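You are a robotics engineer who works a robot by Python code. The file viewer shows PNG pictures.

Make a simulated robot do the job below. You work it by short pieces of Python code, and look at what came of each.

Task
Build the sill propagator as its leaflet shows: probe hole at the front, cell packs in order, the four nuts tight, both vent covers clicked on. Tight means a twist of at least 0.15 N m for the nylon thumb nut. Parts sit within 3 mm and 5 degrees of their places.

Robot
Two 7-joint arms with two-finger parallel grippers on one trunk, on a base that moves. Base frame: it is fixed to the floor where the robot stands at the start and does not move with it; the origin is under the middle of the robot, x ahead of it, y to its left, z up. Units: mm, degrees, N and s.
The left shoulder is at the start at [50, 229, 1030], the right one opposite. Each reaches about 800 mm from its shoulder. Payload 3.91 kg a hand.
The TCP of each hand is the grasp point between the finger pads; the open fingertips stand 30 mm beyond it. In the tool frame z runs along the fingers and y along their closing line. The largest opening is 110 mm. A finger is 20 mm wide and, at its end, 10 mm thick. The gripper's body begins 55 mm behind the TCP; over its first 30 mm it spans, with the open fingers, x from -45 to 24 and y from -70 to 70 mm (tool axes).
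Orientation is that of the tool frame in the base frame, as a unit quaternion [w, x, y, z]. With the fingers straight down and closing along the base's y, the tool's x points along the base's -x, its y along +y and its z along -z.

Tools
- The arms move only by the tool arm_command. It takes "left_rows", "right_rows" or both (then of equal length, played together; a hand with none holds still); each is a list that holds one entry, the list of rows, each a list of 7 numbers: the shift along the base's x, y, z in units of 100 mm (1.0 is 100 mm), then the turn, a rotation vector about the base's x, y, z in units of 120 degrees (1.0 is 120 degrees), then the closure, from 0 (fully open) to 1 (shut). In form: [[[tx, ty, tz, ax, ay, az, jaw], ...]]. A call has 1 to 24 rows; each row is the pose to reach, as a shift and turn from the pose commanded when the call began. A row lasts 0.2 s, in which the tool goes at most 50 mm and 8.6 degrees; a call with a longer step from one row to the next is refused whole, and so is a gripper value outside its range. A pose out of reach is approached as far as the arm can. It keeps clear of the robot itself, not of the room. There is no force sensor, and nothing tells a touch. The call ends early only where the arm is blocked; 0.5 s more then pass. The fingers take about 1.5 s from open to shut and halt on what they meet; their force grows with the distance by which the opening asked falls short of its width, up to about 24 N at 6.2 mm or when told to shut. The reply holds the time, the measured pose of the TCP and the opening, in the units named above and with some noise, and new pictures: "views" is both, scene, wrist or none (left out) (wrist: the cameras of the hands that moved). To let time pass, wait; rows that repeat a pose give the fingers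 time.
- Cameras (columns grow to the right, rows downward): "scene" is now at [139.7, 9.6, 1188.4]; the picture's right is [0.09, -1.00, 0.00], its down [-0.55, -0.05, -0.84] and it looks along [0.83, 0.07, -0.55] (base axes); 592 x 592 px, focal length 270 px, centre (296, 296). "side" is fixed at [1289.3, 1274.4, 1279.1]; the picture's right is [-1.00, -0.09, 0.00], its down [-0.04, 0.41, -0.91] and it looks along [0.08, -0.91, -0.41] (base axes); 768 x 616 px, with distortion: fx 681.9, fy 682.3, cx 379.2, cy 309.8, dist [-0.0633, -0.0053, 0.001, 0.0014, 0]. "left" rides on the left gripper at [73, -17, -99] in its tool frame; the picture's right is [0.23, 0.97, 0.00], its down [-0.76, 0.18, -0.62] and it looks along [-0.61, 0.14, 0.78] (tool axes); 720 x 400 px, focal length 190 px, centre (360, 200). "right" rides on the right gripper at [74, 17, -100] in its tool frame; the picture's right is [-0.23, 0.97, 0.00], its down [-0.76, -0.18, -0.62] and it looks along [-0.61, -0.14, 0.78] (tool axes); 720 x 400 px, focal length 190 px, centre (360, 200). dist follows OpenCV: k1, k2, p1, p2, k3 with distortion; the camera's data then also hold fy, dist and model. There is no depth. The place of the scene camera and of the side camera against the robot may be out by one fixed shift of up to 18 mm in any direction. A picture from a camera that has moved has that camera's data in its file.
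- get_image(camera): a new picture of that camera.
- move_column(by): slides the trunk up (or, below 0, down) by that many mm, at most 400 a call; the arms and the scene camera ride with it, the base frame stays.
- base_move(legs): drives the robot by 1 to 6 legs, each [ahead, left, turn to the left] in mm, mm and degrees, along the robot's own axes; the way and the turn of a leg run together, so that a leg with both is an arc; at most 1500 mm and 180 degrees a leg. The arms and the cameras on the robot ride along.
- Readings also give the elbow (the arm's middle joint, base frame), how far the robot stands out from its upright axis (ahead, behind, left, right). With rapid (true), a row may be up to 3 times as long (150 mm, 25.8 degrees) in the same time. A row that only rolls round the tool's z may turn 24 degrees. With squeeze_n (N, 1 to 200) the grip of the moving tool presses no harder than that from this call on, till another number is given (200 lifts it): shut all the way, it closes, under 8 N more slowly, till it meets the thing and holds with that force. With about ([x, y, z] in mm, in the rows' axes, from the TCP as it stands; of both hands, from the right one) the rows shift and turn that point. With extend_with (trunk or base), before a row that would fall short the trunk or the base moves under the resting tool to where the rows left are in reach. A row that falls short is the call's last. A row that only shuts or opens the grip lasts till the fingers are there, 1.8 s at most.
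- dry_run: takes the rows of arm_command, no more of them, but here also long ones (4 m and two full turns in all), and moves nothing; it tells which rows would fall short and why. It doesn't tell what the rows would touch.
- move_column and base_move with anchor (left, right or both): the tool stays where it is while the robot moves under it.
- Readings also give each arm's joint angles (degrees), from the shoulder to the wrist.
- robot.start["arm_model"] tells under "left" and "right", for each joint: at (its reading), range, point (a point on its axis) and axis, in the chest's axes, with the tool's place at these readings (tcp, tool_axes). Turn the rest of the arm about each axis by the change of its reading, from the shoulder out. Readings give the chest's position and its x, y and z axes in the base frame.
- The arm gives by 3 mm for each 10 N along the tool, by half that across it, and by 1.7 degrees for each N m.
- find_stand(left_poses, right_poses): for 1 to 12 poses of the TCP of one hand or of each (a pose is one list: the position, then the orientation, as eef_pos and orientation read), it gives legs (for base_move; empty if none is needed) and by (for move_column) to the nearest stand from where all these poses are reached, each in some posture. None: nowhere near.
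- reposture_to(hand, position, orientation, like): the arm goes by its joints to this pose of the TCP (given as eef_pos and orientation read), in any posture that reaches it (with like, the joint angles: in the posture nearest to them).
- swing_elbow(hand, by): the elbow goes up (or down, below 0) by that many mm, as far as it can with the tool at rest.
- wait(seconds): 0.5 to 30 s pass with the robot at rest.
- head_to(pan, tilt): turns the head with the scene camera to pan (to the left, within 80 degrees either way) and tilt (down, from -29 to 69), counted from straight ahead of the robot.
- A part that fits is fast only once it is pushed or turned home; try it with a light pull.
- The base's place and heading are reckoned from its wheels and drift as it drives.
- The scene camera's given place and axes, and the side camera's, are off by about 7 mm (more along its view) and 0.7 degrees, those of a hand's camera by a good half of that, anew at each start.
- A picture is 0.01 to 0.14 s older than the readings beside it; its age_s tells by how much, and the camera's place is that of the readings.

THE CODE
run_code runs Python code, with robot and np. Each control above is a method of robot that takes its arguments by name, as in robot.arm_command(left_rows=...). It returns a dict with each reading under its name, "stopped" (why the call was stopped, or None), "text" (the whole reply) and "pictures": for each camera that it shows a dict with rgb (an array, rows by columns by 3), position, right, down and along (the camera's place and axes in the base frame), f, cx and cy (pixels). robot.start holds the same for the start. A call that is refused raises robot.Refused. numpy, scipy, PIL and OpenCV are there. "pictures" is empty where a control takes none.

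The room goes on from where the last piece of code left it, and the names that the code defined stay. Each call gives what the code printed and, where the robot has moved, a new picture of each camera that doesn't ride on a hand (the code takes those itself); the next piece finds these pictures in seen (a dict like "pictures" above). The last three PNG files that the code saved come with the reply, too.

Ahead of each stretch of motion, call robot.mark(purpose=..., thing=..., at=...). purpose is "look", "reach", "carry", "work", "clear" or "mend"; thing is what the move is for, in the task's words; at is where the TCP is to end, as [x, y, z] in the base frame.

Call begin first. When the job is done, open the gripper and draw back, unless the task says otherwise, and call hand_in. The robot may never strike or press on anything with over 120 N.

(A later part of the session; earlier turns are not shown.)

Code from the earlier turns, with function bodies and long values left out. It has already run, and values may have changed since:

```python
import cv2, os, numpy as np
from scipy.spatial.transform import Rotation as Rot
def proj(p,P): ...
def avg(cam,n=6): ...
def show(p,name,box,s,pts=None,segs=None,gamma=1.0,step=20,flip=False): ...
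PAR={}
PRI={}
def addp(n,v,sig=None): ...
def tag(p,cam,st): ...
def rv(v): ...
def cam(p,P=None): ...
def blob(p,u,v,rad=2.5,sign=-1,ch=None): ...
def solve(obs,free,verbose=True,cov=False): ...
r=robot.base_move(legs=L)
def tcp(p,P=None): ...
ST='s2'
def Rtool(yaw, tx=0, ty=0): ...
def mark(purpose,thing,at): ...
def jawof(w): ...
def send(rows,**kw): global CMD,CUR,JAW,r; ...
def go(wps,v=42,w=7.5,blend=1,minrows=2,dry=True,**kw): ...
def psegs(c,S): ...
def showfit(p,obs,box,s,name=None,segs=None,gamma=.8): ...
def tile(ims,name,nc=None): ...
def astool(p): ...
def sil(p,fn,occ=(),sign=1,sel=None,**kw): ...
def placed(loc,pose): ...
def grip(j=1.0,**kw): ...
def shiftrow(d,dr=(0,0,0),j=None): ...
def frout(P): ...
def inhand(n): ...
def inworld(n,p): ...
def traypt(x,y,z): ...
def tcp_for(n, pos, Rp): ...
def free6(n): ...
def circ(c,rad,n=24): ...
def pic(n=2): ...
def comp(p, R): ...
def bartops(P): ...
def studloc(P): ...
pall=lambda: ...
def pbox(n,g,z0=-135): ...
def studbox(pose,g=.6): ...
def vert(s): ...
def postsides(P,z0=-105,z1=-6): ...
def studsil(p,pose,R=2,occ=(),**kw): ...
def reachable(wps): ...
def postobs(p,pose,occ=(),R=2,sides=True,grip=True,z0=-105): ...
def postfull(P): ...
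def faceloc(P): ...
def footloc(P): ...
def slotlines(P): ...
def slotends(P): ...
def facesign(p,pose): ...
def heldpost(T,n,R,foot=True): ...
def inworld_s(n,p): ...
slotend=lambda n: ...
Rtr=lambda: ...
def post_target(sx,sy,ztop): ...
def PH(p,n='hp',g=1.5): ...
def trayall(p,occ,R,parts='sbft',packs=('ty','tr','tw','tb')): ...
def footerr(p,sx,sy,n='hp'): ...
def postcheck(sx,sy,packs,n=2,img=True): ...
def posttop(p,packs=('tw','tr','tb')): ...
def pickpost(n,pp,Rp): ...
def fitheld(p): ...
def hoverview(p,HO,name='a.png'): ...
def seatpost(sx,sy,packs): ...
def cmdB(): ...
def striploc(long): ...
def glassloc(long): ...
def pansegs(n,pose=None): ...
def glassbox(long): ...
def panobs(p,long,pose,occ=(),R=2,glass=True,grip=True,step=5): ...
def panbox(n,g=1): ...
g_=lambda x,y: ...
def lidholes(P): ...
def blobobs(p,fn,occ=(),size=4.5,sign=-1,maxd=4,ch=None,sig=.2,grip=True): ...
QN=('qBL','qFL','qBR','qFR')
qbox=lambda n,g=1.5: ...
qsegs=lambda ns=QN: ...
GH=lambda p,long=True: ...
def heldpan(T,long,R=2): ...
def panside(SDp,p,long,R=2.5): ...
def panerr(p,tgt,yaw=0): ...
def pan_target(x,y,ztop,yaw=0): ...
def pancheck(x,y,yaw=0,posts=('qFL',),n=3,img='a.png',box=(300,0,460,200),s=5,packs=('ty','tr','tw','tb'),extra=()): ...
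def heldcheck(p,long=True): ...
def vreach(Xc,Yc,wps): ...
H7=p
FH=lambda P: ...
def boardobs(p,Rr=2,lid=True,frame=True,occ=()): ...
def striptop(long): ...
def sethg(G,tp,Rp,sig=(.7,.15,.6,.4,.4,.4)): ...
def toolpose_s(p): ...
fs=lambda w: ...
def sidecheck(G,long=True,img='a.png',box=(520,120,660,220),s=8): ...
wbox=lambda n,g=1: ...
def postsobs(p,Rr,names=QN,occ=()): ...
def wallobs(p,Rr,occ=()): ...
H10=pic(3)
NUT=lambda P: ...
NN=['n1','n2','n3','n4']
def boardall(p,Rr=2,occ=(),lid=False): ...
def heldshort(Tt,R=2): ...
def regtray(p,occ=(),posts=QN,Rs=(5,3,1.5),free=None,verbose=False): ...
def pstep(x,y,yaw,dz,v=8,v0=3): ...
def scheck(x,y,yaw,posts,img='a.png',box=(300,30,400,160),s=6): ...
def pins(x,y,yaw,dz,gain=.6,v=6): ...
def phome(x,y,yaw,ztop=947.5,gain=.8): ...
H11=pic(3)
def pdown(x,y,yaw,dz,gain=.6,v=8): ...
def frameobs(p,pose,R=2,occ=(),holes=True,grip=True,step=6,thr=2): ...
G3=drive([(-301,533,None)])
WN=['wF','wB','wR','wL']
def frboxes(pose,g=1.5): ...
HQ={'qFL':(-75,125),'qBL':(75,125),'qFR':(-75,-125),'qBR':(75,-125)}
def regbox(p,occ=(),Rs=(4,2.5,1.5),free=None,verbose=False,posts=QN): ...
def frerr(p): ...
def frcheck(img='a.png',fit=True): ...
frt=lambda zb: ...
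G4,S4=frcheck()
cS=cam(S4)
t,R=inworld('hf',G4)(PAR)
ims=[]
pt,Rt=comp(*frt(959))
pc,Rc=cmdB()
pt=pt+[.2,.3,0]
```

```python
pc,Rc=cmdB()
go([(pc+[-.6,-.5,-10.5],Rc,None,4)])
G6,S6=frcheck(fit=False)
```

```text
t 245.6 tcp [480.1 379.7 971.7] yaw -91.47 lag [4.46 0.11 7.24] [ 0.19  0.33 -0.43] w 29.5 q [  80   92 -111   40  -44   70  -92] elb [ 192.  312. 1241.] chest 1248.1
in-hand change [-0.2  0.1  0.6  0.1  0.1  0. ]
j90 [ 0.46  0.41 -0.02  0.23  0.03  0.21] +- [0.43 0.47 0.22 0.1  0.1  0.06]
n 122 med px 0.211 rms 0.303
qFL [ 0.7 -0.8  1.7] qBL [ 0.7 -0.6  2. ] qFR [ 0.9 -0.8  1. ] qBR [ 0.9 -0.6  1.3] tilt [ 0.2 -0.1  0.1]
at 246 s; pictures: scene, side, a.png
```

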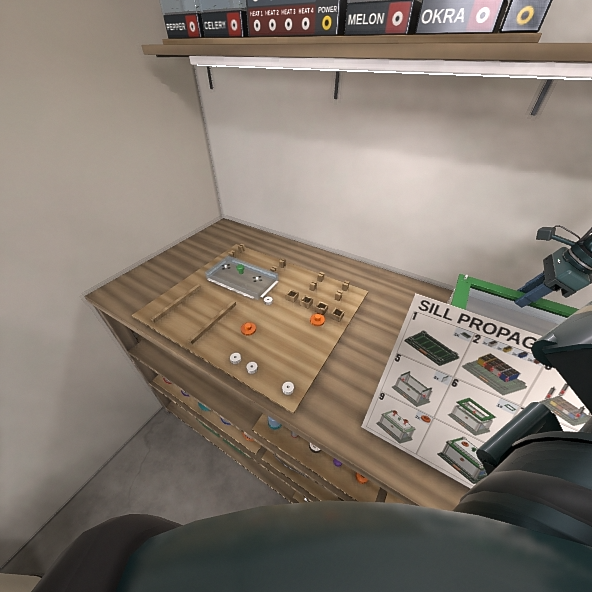

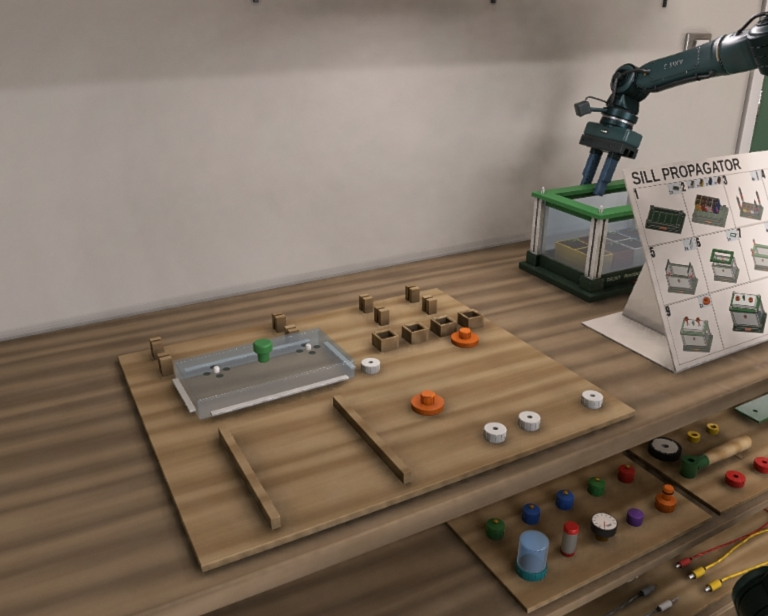

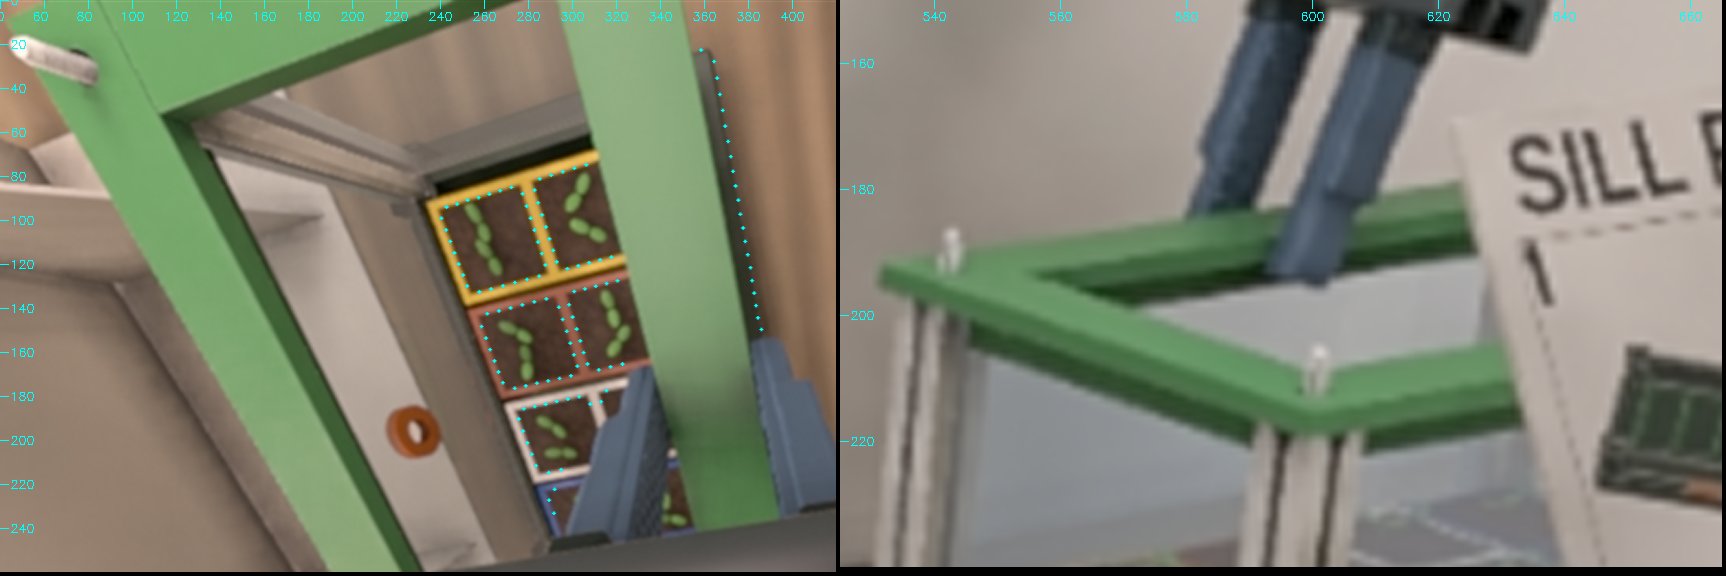

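```python
addp('nd',[12.5,11.],[2,2])
def cyl(c,r,z0,z1,n=24,Rm=None):
    return np.concatenate([circ((c[0],c[1],z1),r,n),circ((c[0],c[1],z0),r,n)])
def nutloc(P): r,h=P['nd']; return cyl((0,0),r,-h,0,20)
def nutpose(n): return lambda P:(P[n][:3],np.eye(3))
WHT=(-.6,.2,1)
for Rr in (3,1.5):
    o=[]
    for p in (H7,H10,H11):
        for n in NN: o+=sil(p,placed(nutloc,nutpose(n)),R=Rr,ch=WHT,step=1.5,trim=.1,thr=3,sig=.4)
        o+=blobobs(p,NUT,size=2.5,maxd=3)
    solve(o,['nd'],verbose=(Rr<2))
ims=[]
for p in (H10,H11):
    for n in ('n4','n2'):
        u=proj(cam(p),PAR[n])[0].astype(int); ims.append(showfit(p,o,(u[0]-22,u[1]-22,u[0]+28,u[1]+24),8))
u=proj(cam(S6),PAR['n2'])[0].astype(int); ims.append(show(S6,None,(u[0]-22,u[1]-18,u[0]+28,u[1]+28),8))
u=proj(cam(S6),PAR['n3'])[0].astype(int); ims.append(show(S6,None,(u[0]-22,u[1]-18,u[0]+28,u[1]+28),8))
tile(ims,'a.png',3)
SC=tag(avg('scene',6),'scene',ST); show(SC,'b.png',(350,280,592,500),5);
```

```text
nd [12.94 10.65] +- [0.05 0.09]
n 281 med px 0.216 rms 0.402
at 246 s; pictures: a.png, b.png
```

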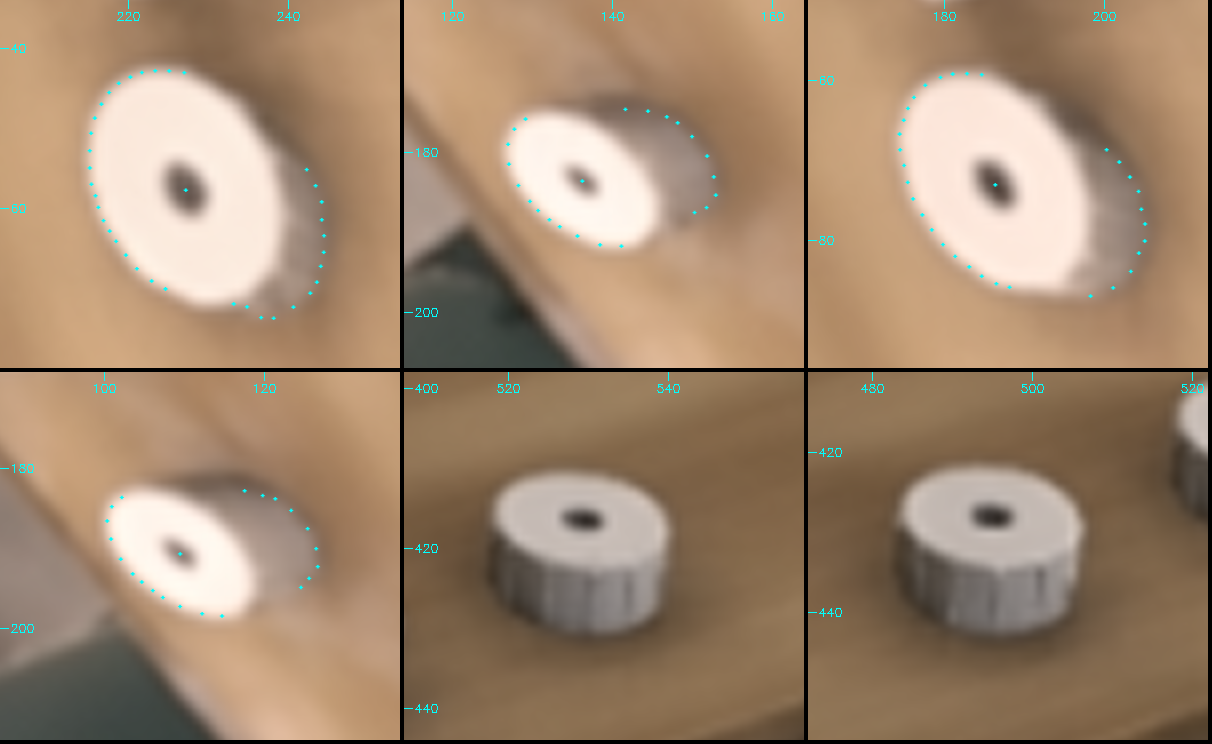

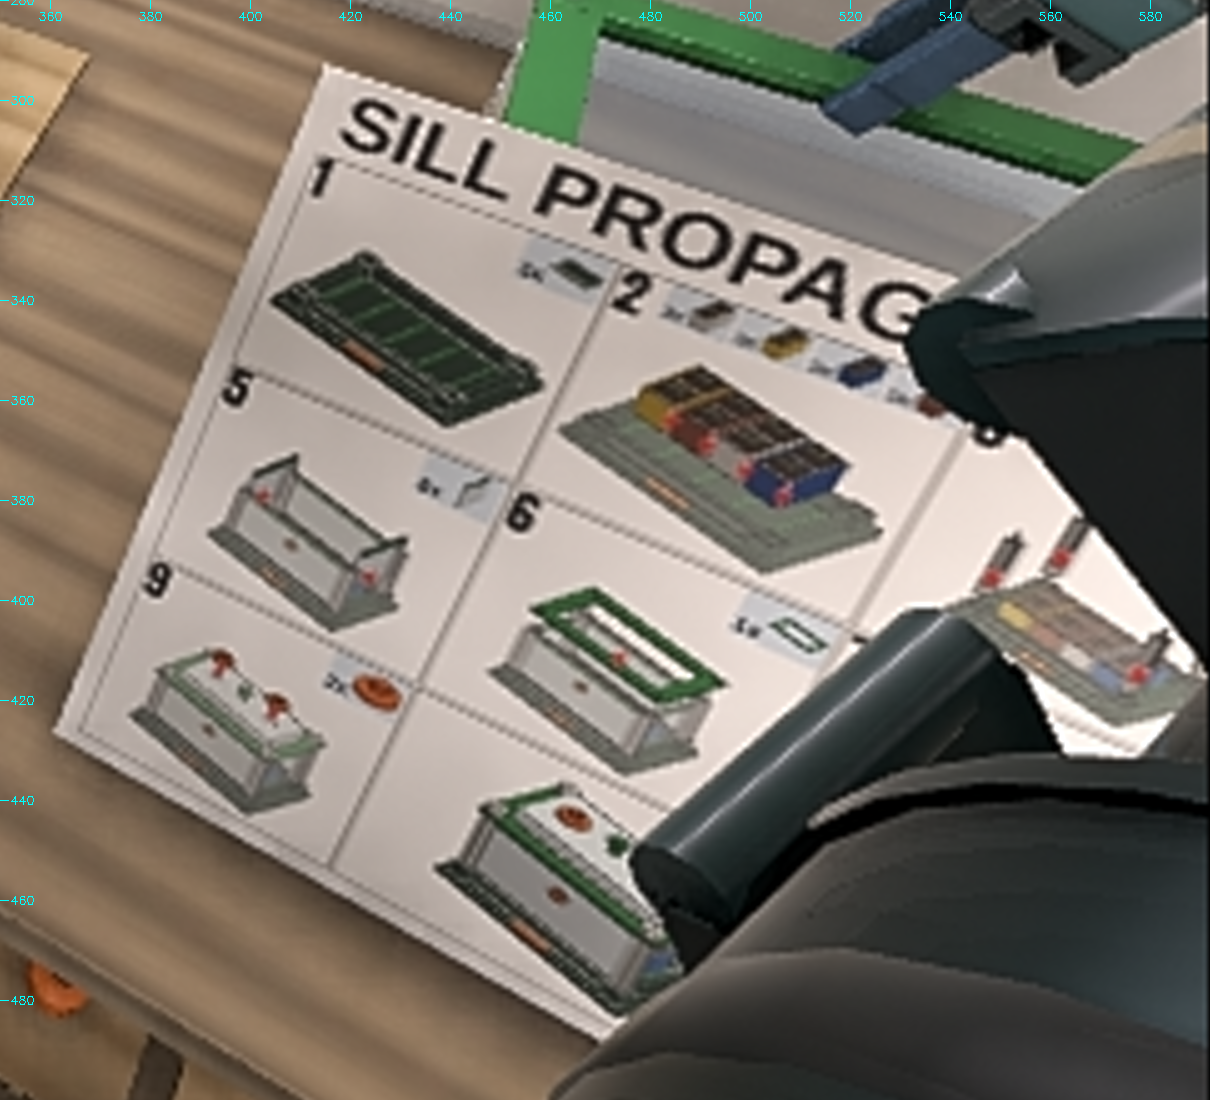

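```python
ims=[]
for nme in ('LB2','L1','H1','H2'):
    q=globals()[nme]; im=q['rgb']; print(nme,im.shape); ims.append(cv2.resize(im,None,fx=1,fy=1))
tile(ims,'a.png',2)
```

```text
LB2 (400, 720, 3)
L1 (400, 720, 3)
H1 (592, 592, 3)
H2 (592, 592, 3)
at 246 s; pictures: a.png
```

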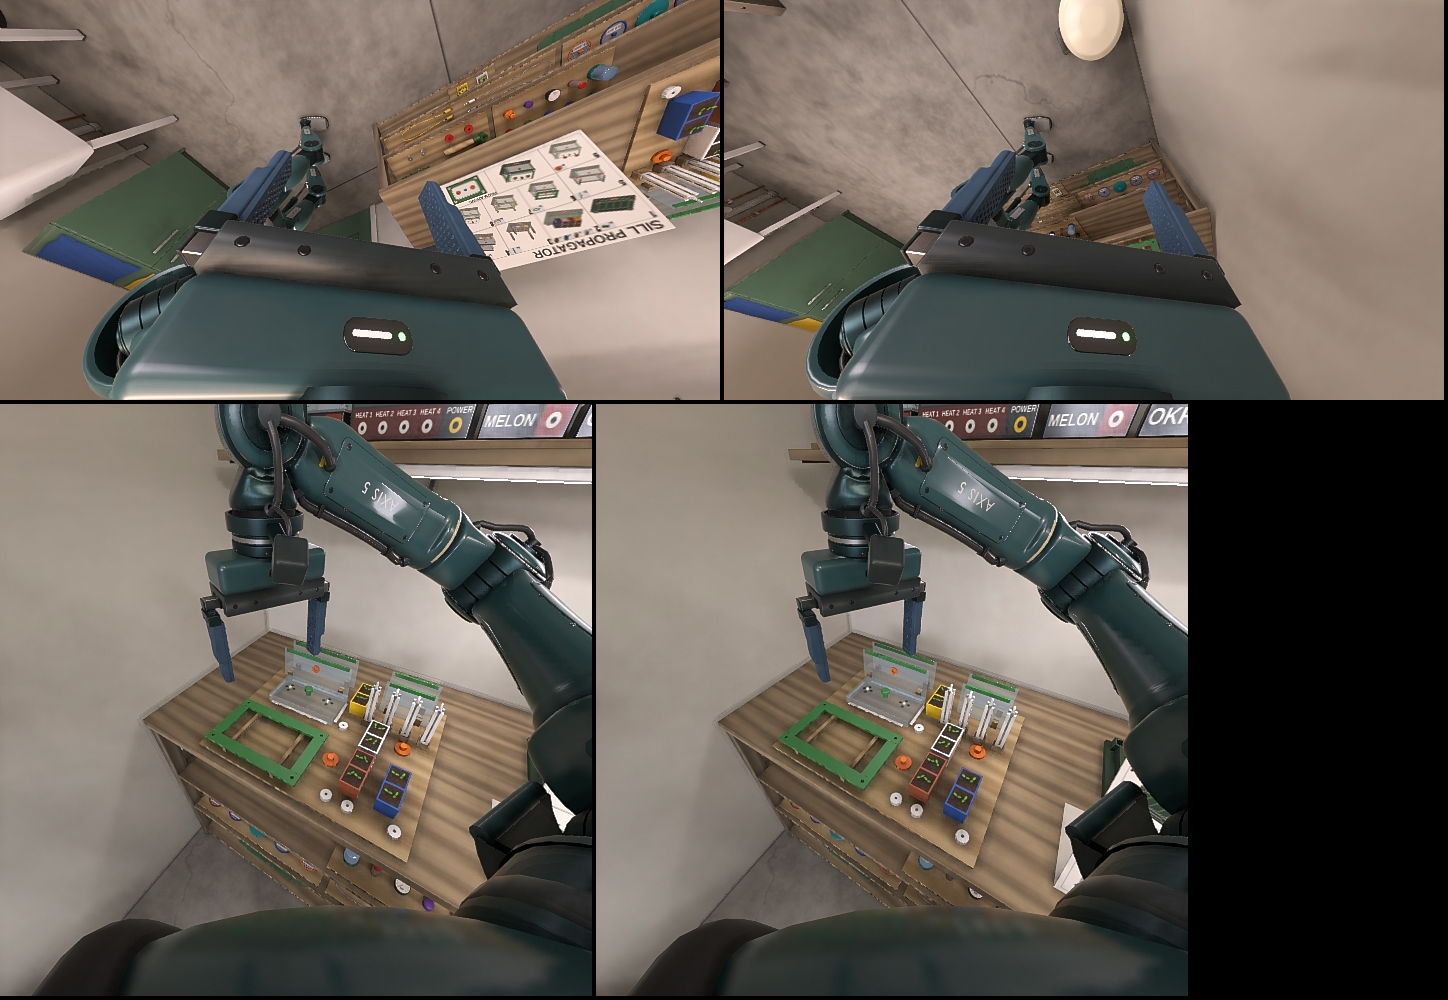

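```python
pc,Rc=cmdB()
mark('clear','green frame',pc+[0,0,60])
grip(jawof(46))
go([(pc+[0,-6,36],Rc,None,25),(pc+[-30,20,75],Rtool(-88,14),None)])
G7=pic(3)
addp('frB',[*traypt(0,0,958.5),0,0,-1.14],[1.5,1.5,2,.5,.5,.5])
o=regbox(G7,frboxes(free6('frB')),verbose=True)
for Rr in (3,1.5):
    o2=frameobs(G7,free6('frB'),Rr,holes=False); solve(o+o2,[G7['jit'],'frB'],verbose=(Rr<2))
print(traypt(0,0,0))
showfit(G7,o+o2,(140,0,480,290),3.6,'a.png');
```

```text
t 246.3 tcp [478.3 380.5 968.3] yaw -91.5 lag [2.68 0.85 3.86] [ 0.63  0.61 -0.47] w 45.8 q [  79   92 -111   40  -42   70  -92] elb [ 192.  312. 1241.] chest 1247.6
t 247.6 tcp [ 450.1  400.  1044. ] yaw -88.69 lag [4.51 0.38 4.59] [ 0.63  0.43 -0.63] w 45.8 q [ 83 103 -90  63 -72  80 -73] elb [ 162.  265. 1254.] chest 1247.7
j91 [-0.92 -0.53  2.    0.08  0.07  0.31] +- [0.63 0.59 0.33 0.11 0.12 0.06]
n 130 med px 0.22 rms 0.268
j91 [-0.72 -0.57  1.92  0.09  0.11  0.31] +- [0.61 0.57 0.32 0.11 0.12 0.06]
frB [405.3  390.15 960.    -0.13  -0.7   -1.1 ] +- [0.23 0.23 0.35 0.15 0.2  0.08]
n 260 med px 0.23 rms 0.339
[405.1 389.9   0. ]
at 248 s; pictures: scene, side, a.png
```

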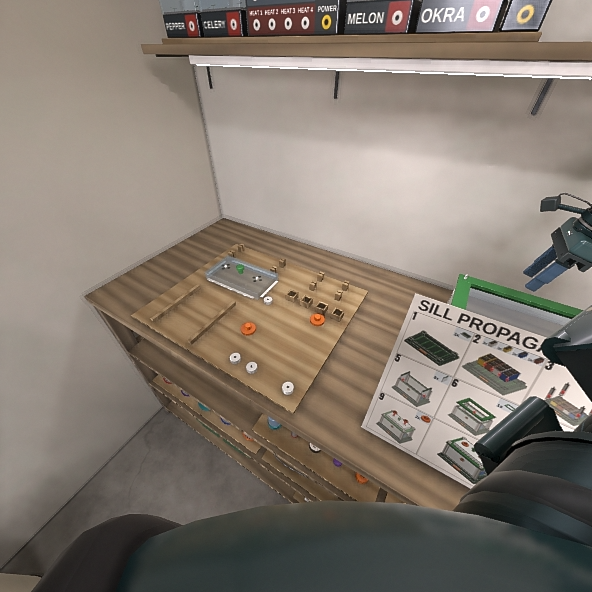

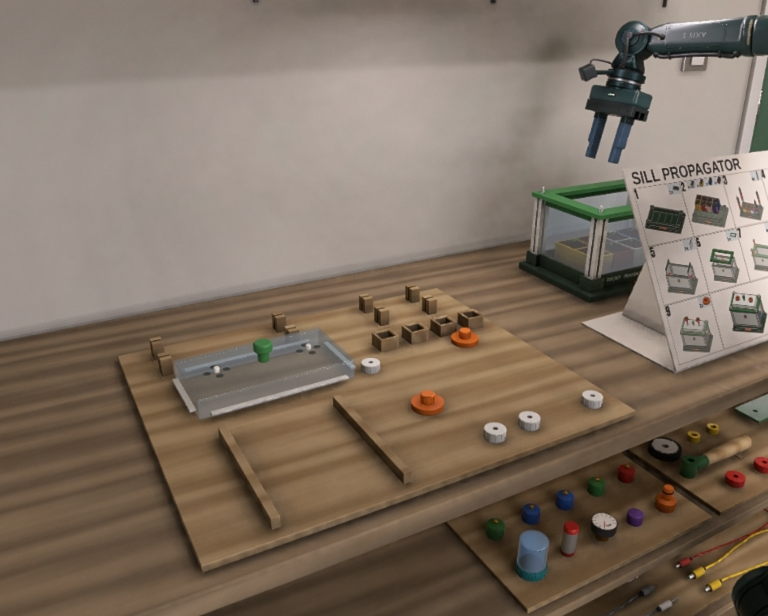

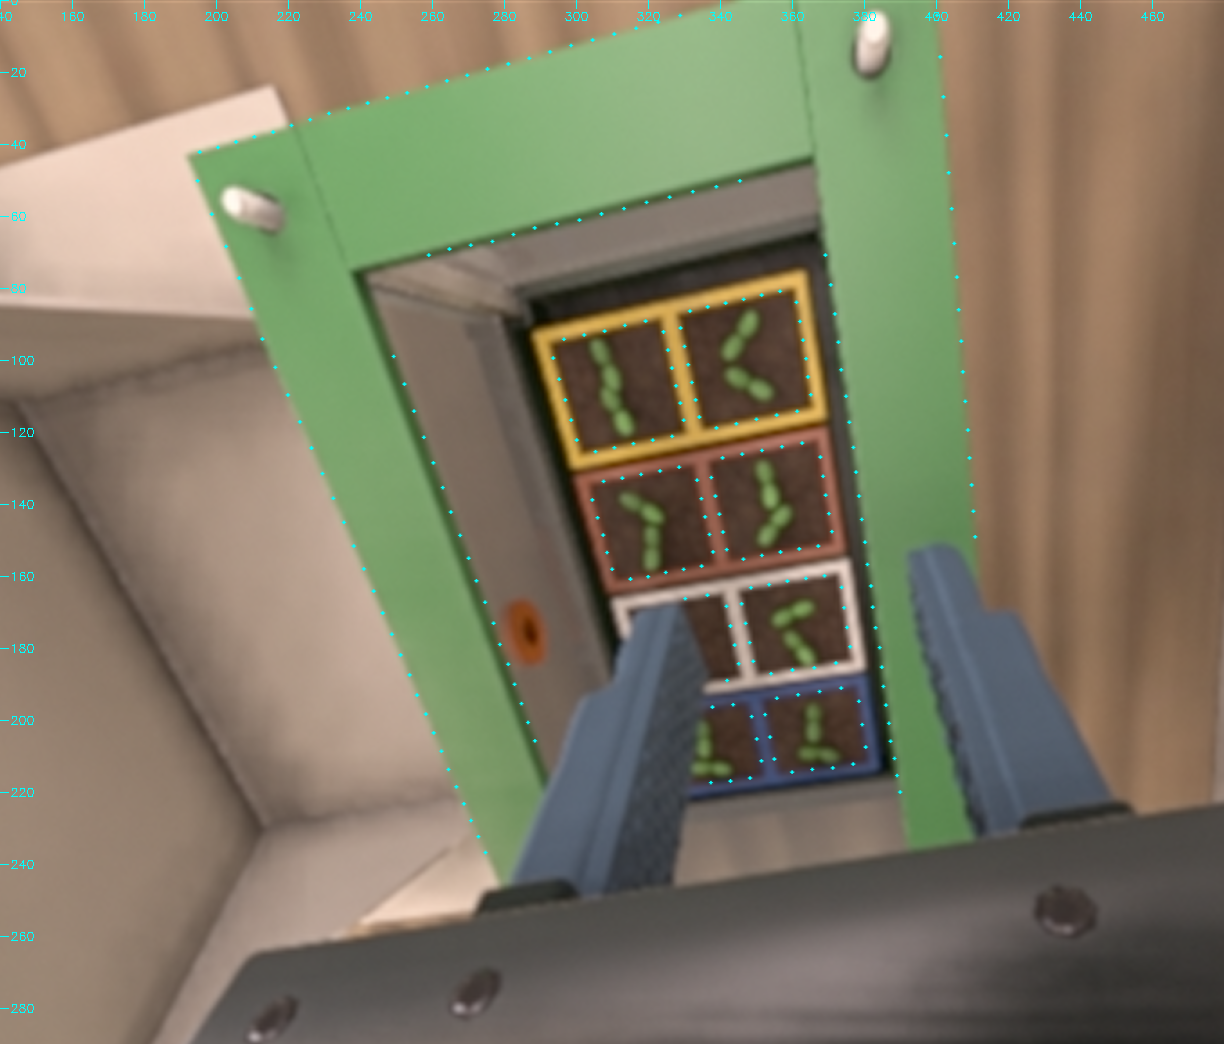

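```python
addp('frB',[405.3,390.1,958.6,0,0,-1.1],[.5,.5,1,.1,.1,.1])
n=PAR['n1']; mark('reach','thumb nut',(n[0],n[1],842))
Rn=Rtool(-50); Rh=rv([-.5,-.45,.4])@Rn; ph=np.array([n[0],n[1],872])-[3.5,0,3]
go([([410,560,1045],Rtool(-80,11),None),([310,730,1015],Rtool(-68,6),None),([100,790,925],Rtool(-53,1),None),(ph,Rh,jawof(42),30)])
N1=pic(3)
def nutobs(p,n,Rr=2,occ=(),pose=None,grip=True):
    pose=pose or nutpose(n)
    return sil(p,placed(nutloc,pose),occ,R=Rr,ch=WHT,step=1.5,trim=.1,thr=3,sig=.4,grip=grip)+blobobs(p,lambda P:pose(P)[0][None],occ,size=2.5,maxd=Rr+1.5,sig=.15,grip=bool(grip))
show(N1,'a.png',(0,0,720,400),1.8,pts=[(proj(cam(N1),NUT(PAR)),(0,255,255))]);
```

```text
t 251.7 tcp [ 56.6 791.8 874.3] yaw -50.44 lag [2.82 1.44 5.26] [ 0.36  0.63 -0.84] w 42.0 q [  70   44 -100  105 -110   71   -4] elb [ 203.  550. 1166.] chest 1249.8
at 252 s; pictures: scene, side, a.png
```

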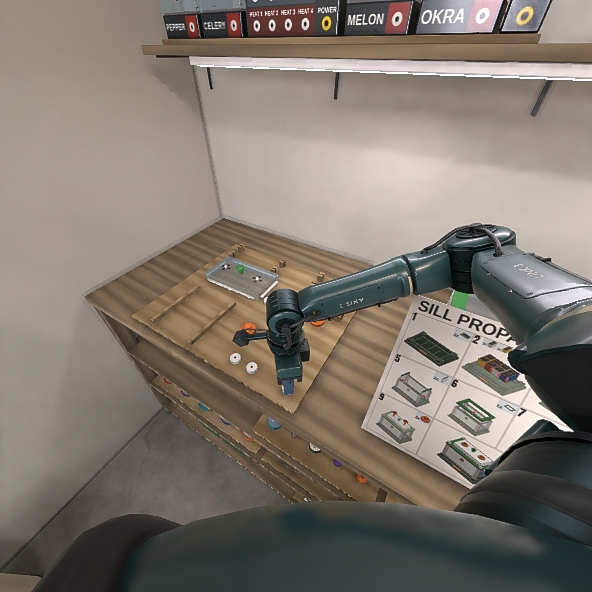

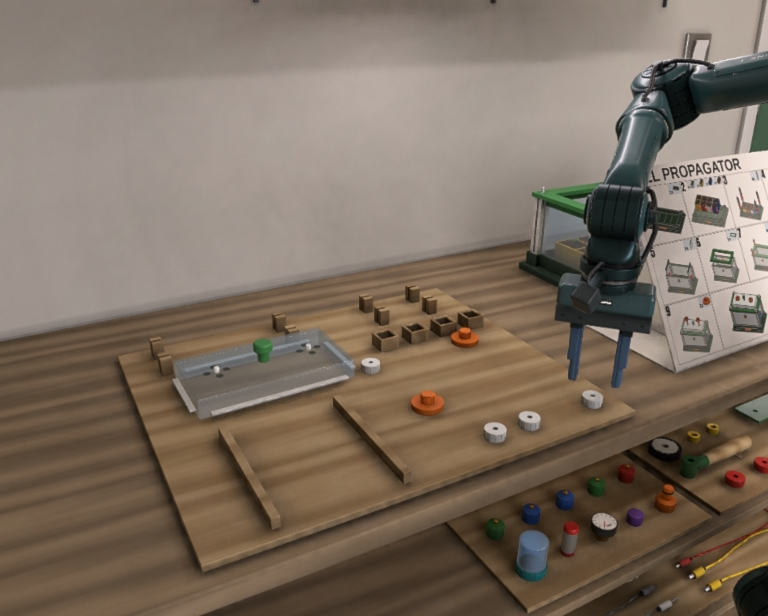

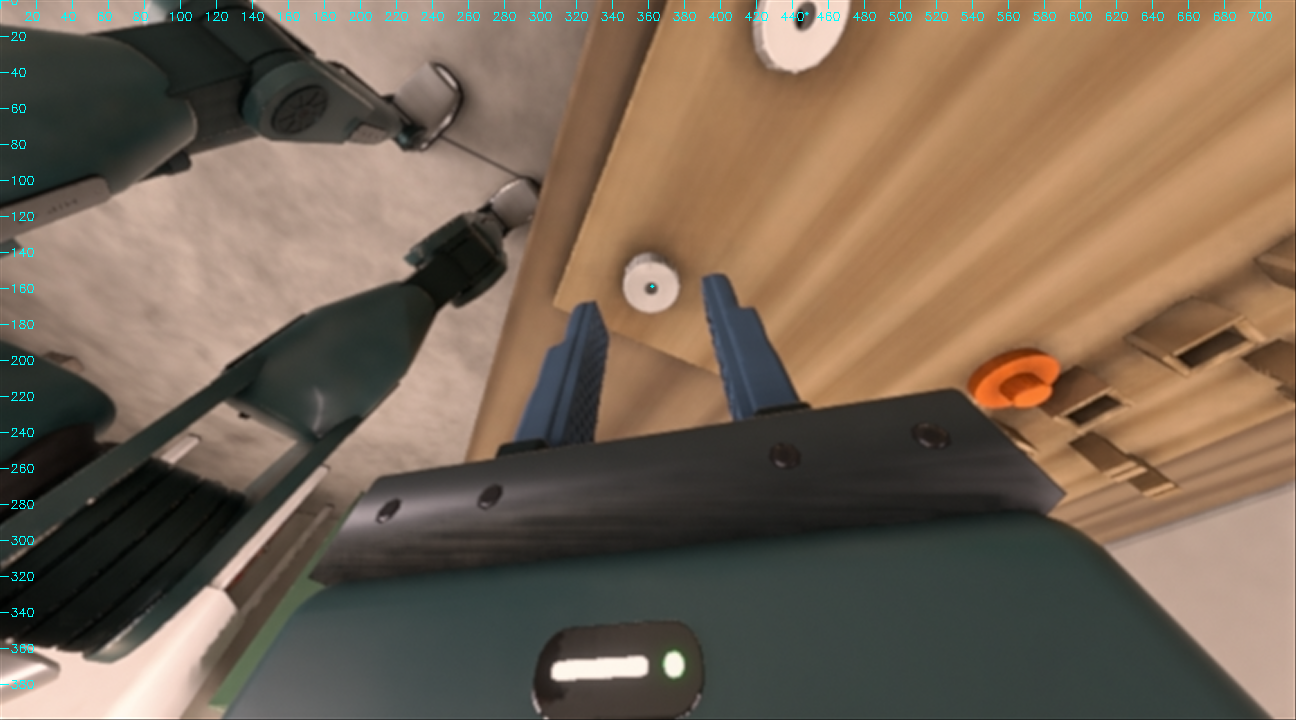

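```python
for Rr in (4,1.5):
    o=nutobs(N1,'n1',Rr)+sil(N1,placed(nutloc,nutpose('n2')),R=Rr,ch=WHT,step=1.5,trim=.1,thr=3,sig=.6); solve(o,[N1['jit']],verbose=(Rr<2))
print(tcp(N1)[0],PAR['n1'])
SN=tag(avg('side',8),'side',None)
t,R=tcp(N1)
tile([showfit(N1,o,(320,0,480,200),4),show(SN,None,(555,340,645,420),10,segs=np.concatenate([psegs(cam(SN),fs(42)@R.T+t),psegs(cam(SN),placed(nutloc,nutpose('n1'))(PAR))]))],'a.png')
```

```text
j92 [ 0.08  0.95 -1.12 -0.01 -0.07  0.01] +- [0.38 0.41 0.21 0.13 0.14 0.06]
n 98 med px 0.324 rms 0.393
[ 56.7 792.7 873.1] [ 57.3 790.3 820.7]
at 252 s; pictures: a.png
```

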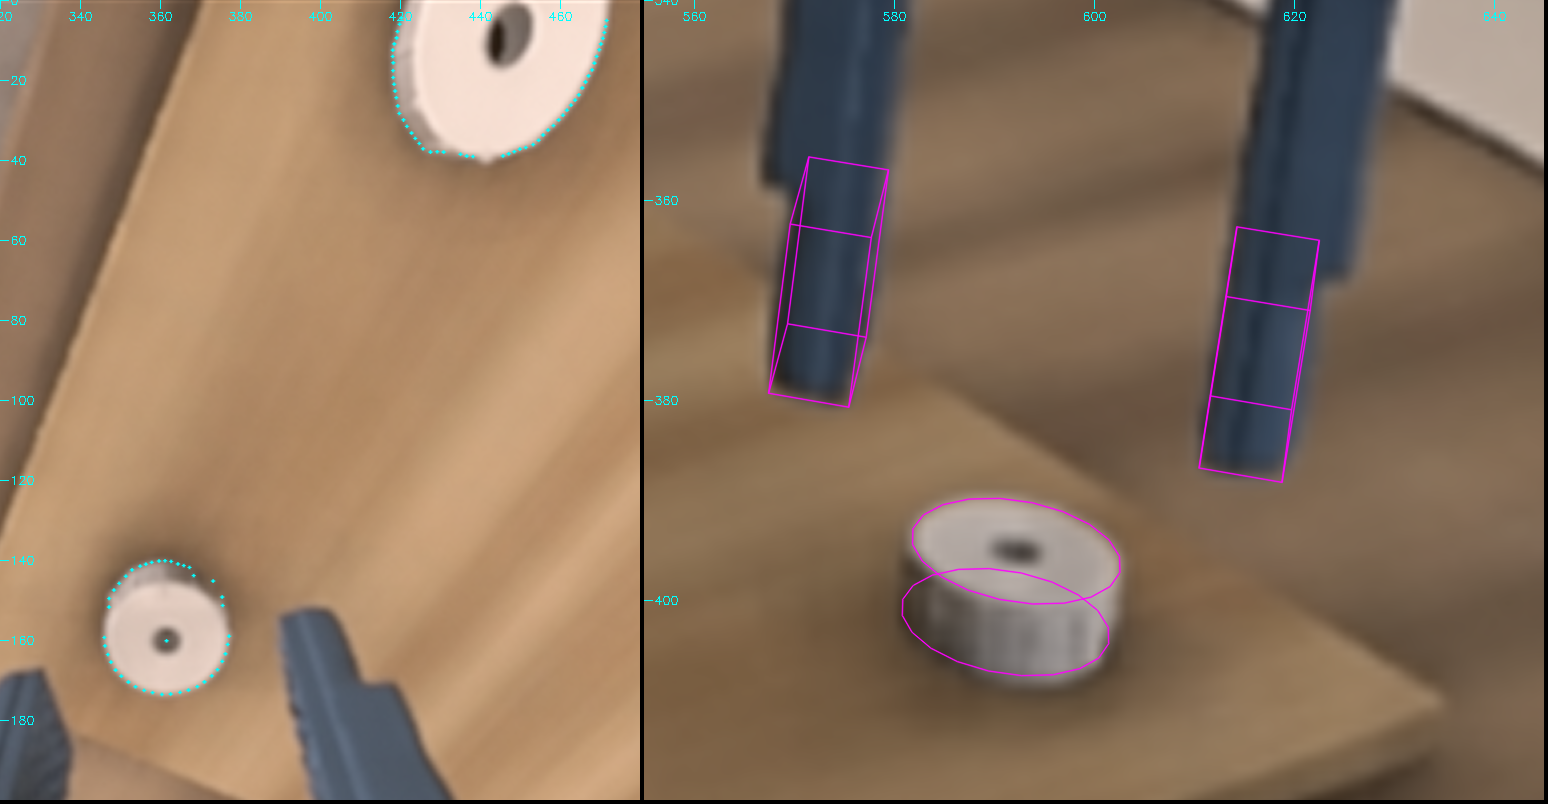

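```python
PAR['nd'][1]=11.6
def nutin(p,name='hn',guess=None,grip='all',sig=(2,2,1,.01,.01,.01),verbose=True):
    Tp=astool(p)
    if guess is not None: addp(name,np.r_[guess,0,0,0],sig)
    for Rr in (4,2,1.5):
        o=nutobs(Tp,None,Rr,pose=inhand(name),grip=grip); solve(o,[name],verbose=verbose and Rr<2)
    return Tp,o
n=PAR['n1']
pt,Rt=comp((n[0],n[1],841),Rtool(-50))
go([(pt+[0,0,12],Rt,jawof(38),20),(pt,Rt,jawof(36),10)])
N2=pic(3); t,R=tcp(N2); t=t+PAR[N1['jit']][:3]
Tp,o=nutin(N2,guess=R.T@(n-t)); print('guess',R.T@(n-t))
showfit(Tp,o,(310,130,420,230),8,'a.png');
```

```text
t 253.1 tcp [ 58.6 788.6 841. ] yaw -50.01 lag [4.23 0.63 4.13] [ 0.15  0.81 -0.84] w 36.2 q [  69   43 -103  102 -112   67   -5] elb [ 201.  557. 1154.] chest 1245.1
hn [ 1.59 -0.08 19.33  0.    0.    0.  ] +- [0.2  0.07 0.33 0.01 0.01 0.01]
n 61 med px 0.101 rms 0.271
guess [ 1.5 -0.5 19.1]
at 253 s; pictures: scene, side, a.png
```

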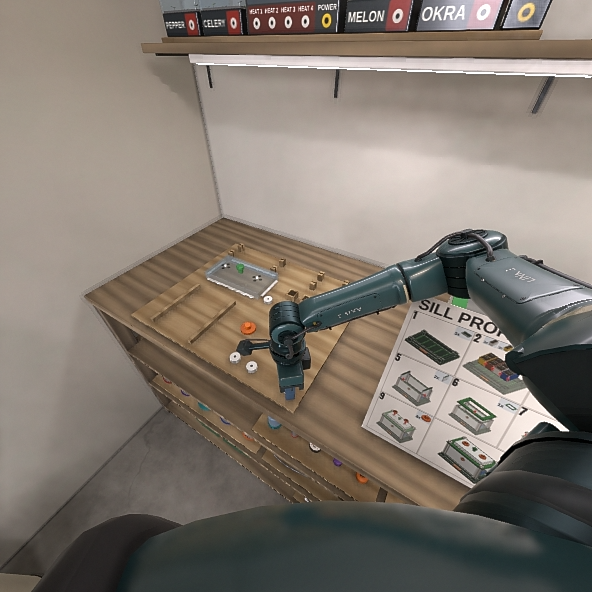

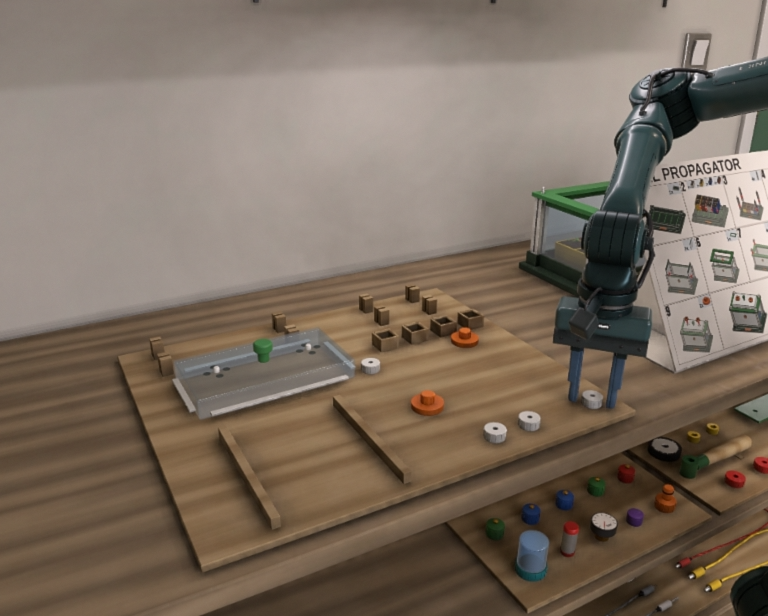

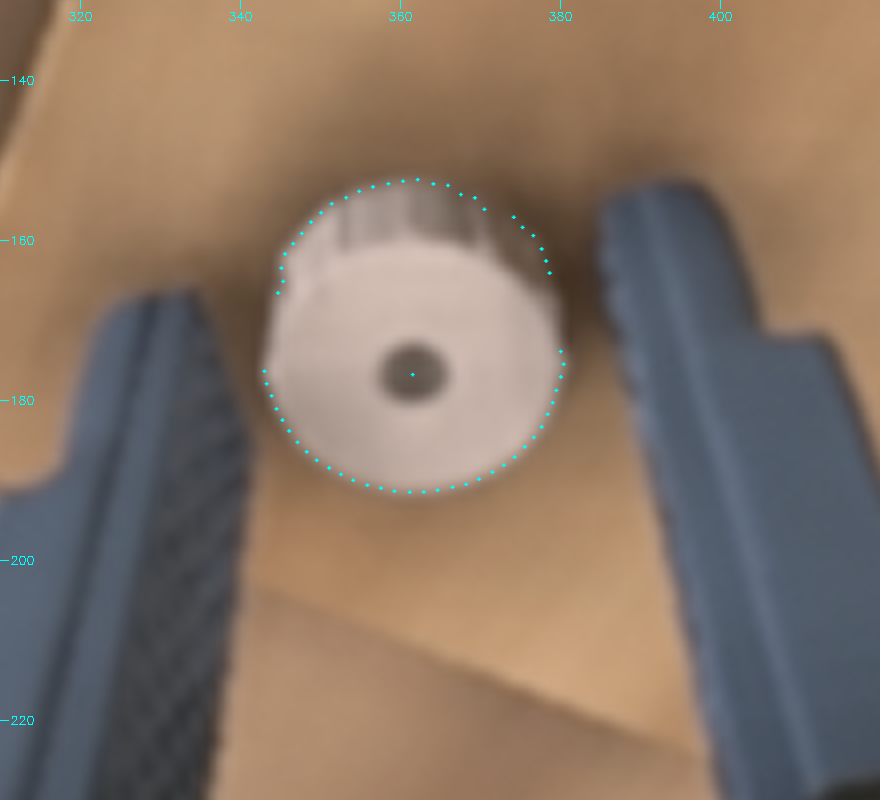

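```python
pc,Rc=cmdB(); d=Rc@np.array([1.2,0,0]); d[2]=0
send([shiftrow(d,j=jawof(30)),shiftrow(d,j=1.0),shiftrow(d,j=1.0),shiftrow(d,j=1.0)],squeeze_n=15)
N3=pic(3)
Tp,o=nutin(N3,guess=[0.3,0,19.3])
showfit(Tp,o,(310,130,420,230),8,'a.png'); print(r['right_width'])
print(reachable([((300,730,1020),Rtool(-40)),((477.6,263.4,1015),Rtool(-15)),((477.6,263.4,988),Rtool(-15))]))
```

```text
t 254.4 tcp [ 55.5 790.9 840.9] yaw -49.88 lag [1.88 2.06 4.07] [ 0.23  0.75 -0.71] w 25.1 q [  69   43 -103  102 -112   67   -5] elb [ 200.  560. 1156.] chest 1245.1
hn [-0.84 -0.16 19.7   0.    0.   -0.  ] +- [0.24 0.09 0.4  0.01 0.01 0.01]
n 42 med px 0.146 rms 0.31
25.1
every row is in reach
at 254 s; pictures: scene, side, a.png
```

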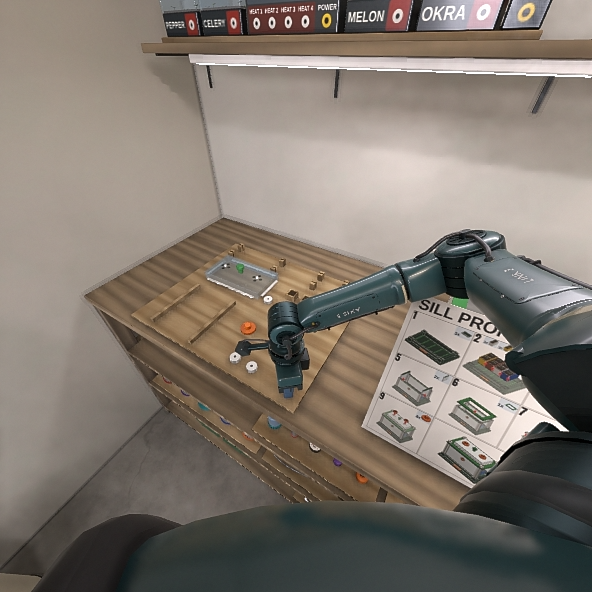

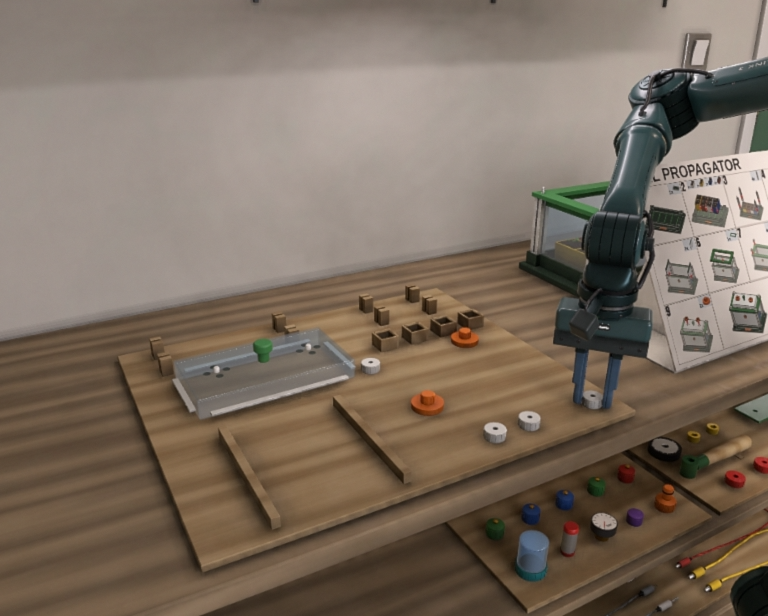

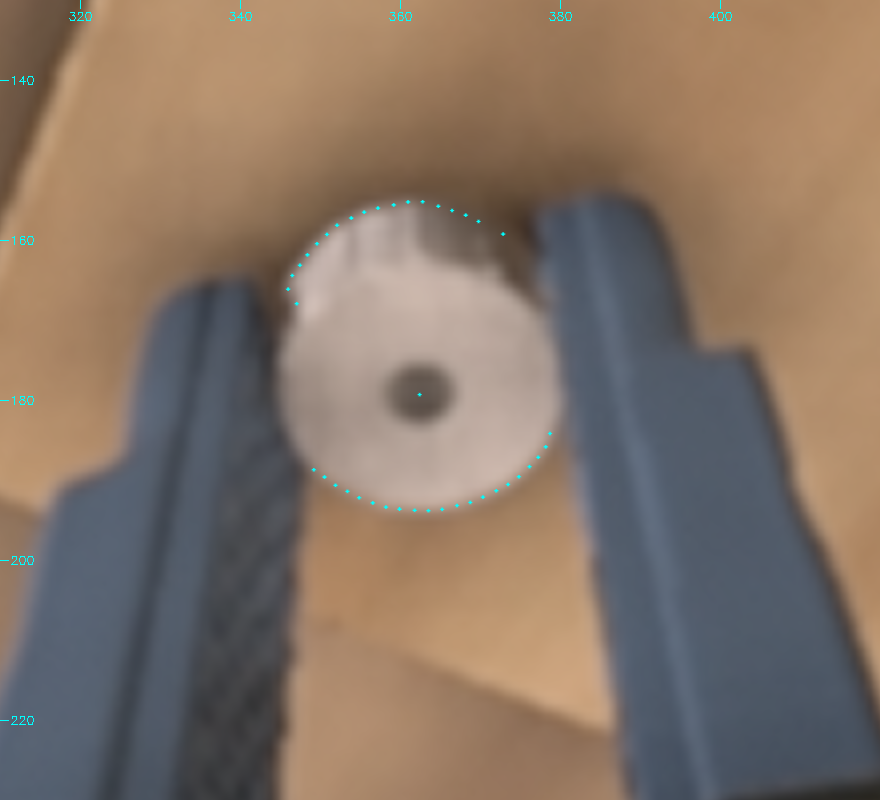

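```python
def studxy(n): x,y=HQ[n]; return traypt(x,y,0)[:2]
def nut_target(n,zb,yaw,xy=None):
    R=Rtool(yaw); c=np.r_[studxy(n) if xy is None else xy,zb+PAR['nd'][1]]; return c-R@PAR['hn'][:3],R
pt,Rt=nut_target('qBR',979,-22)
mark('carry','thumb nut',pt-[0,0,18])
pc,Rc=cmdB(); ph=pt-[5,0.5,3]; Rh=rv([-.4,-.45,.5])@Rt
go([(pc+[0,0,30],Rc,None,25),([110,790,950],Rtool(-48),None),([315,735,1030],Rtool(-42),None),([425,530,1035],Rtool(-33),None),(ph+[-5,35,16],Rh,None),(ph,Rh,None,20)],v=46)
N4=pic(3)
print([l for l in r['text'].split('\n') if 'allow' in l])
show(N4,'a.png',(160,0,560,280),3.4,segs=psegs(cam(N4),np.concatenate([placed(frout,free6('frB'))(PAR),cyl(studxy('qBR'),2.7,958.6,970,12)])));
```

```text
t 259.3 tcp [ 475.2  264.4 1012.8] yaw -22.21 lag [3.36 1.06 5.47] [-0.55  0.59 -0.72] w 25.1 q [  84   97 -101   38  -77   81 -158] elb [ 178.  291. 1246.] chest 1248.3
["right joints allow a turn about the tool's z of: [330.0, -10.0]"]
at 259 s; pictures: scene, side, a.png
```

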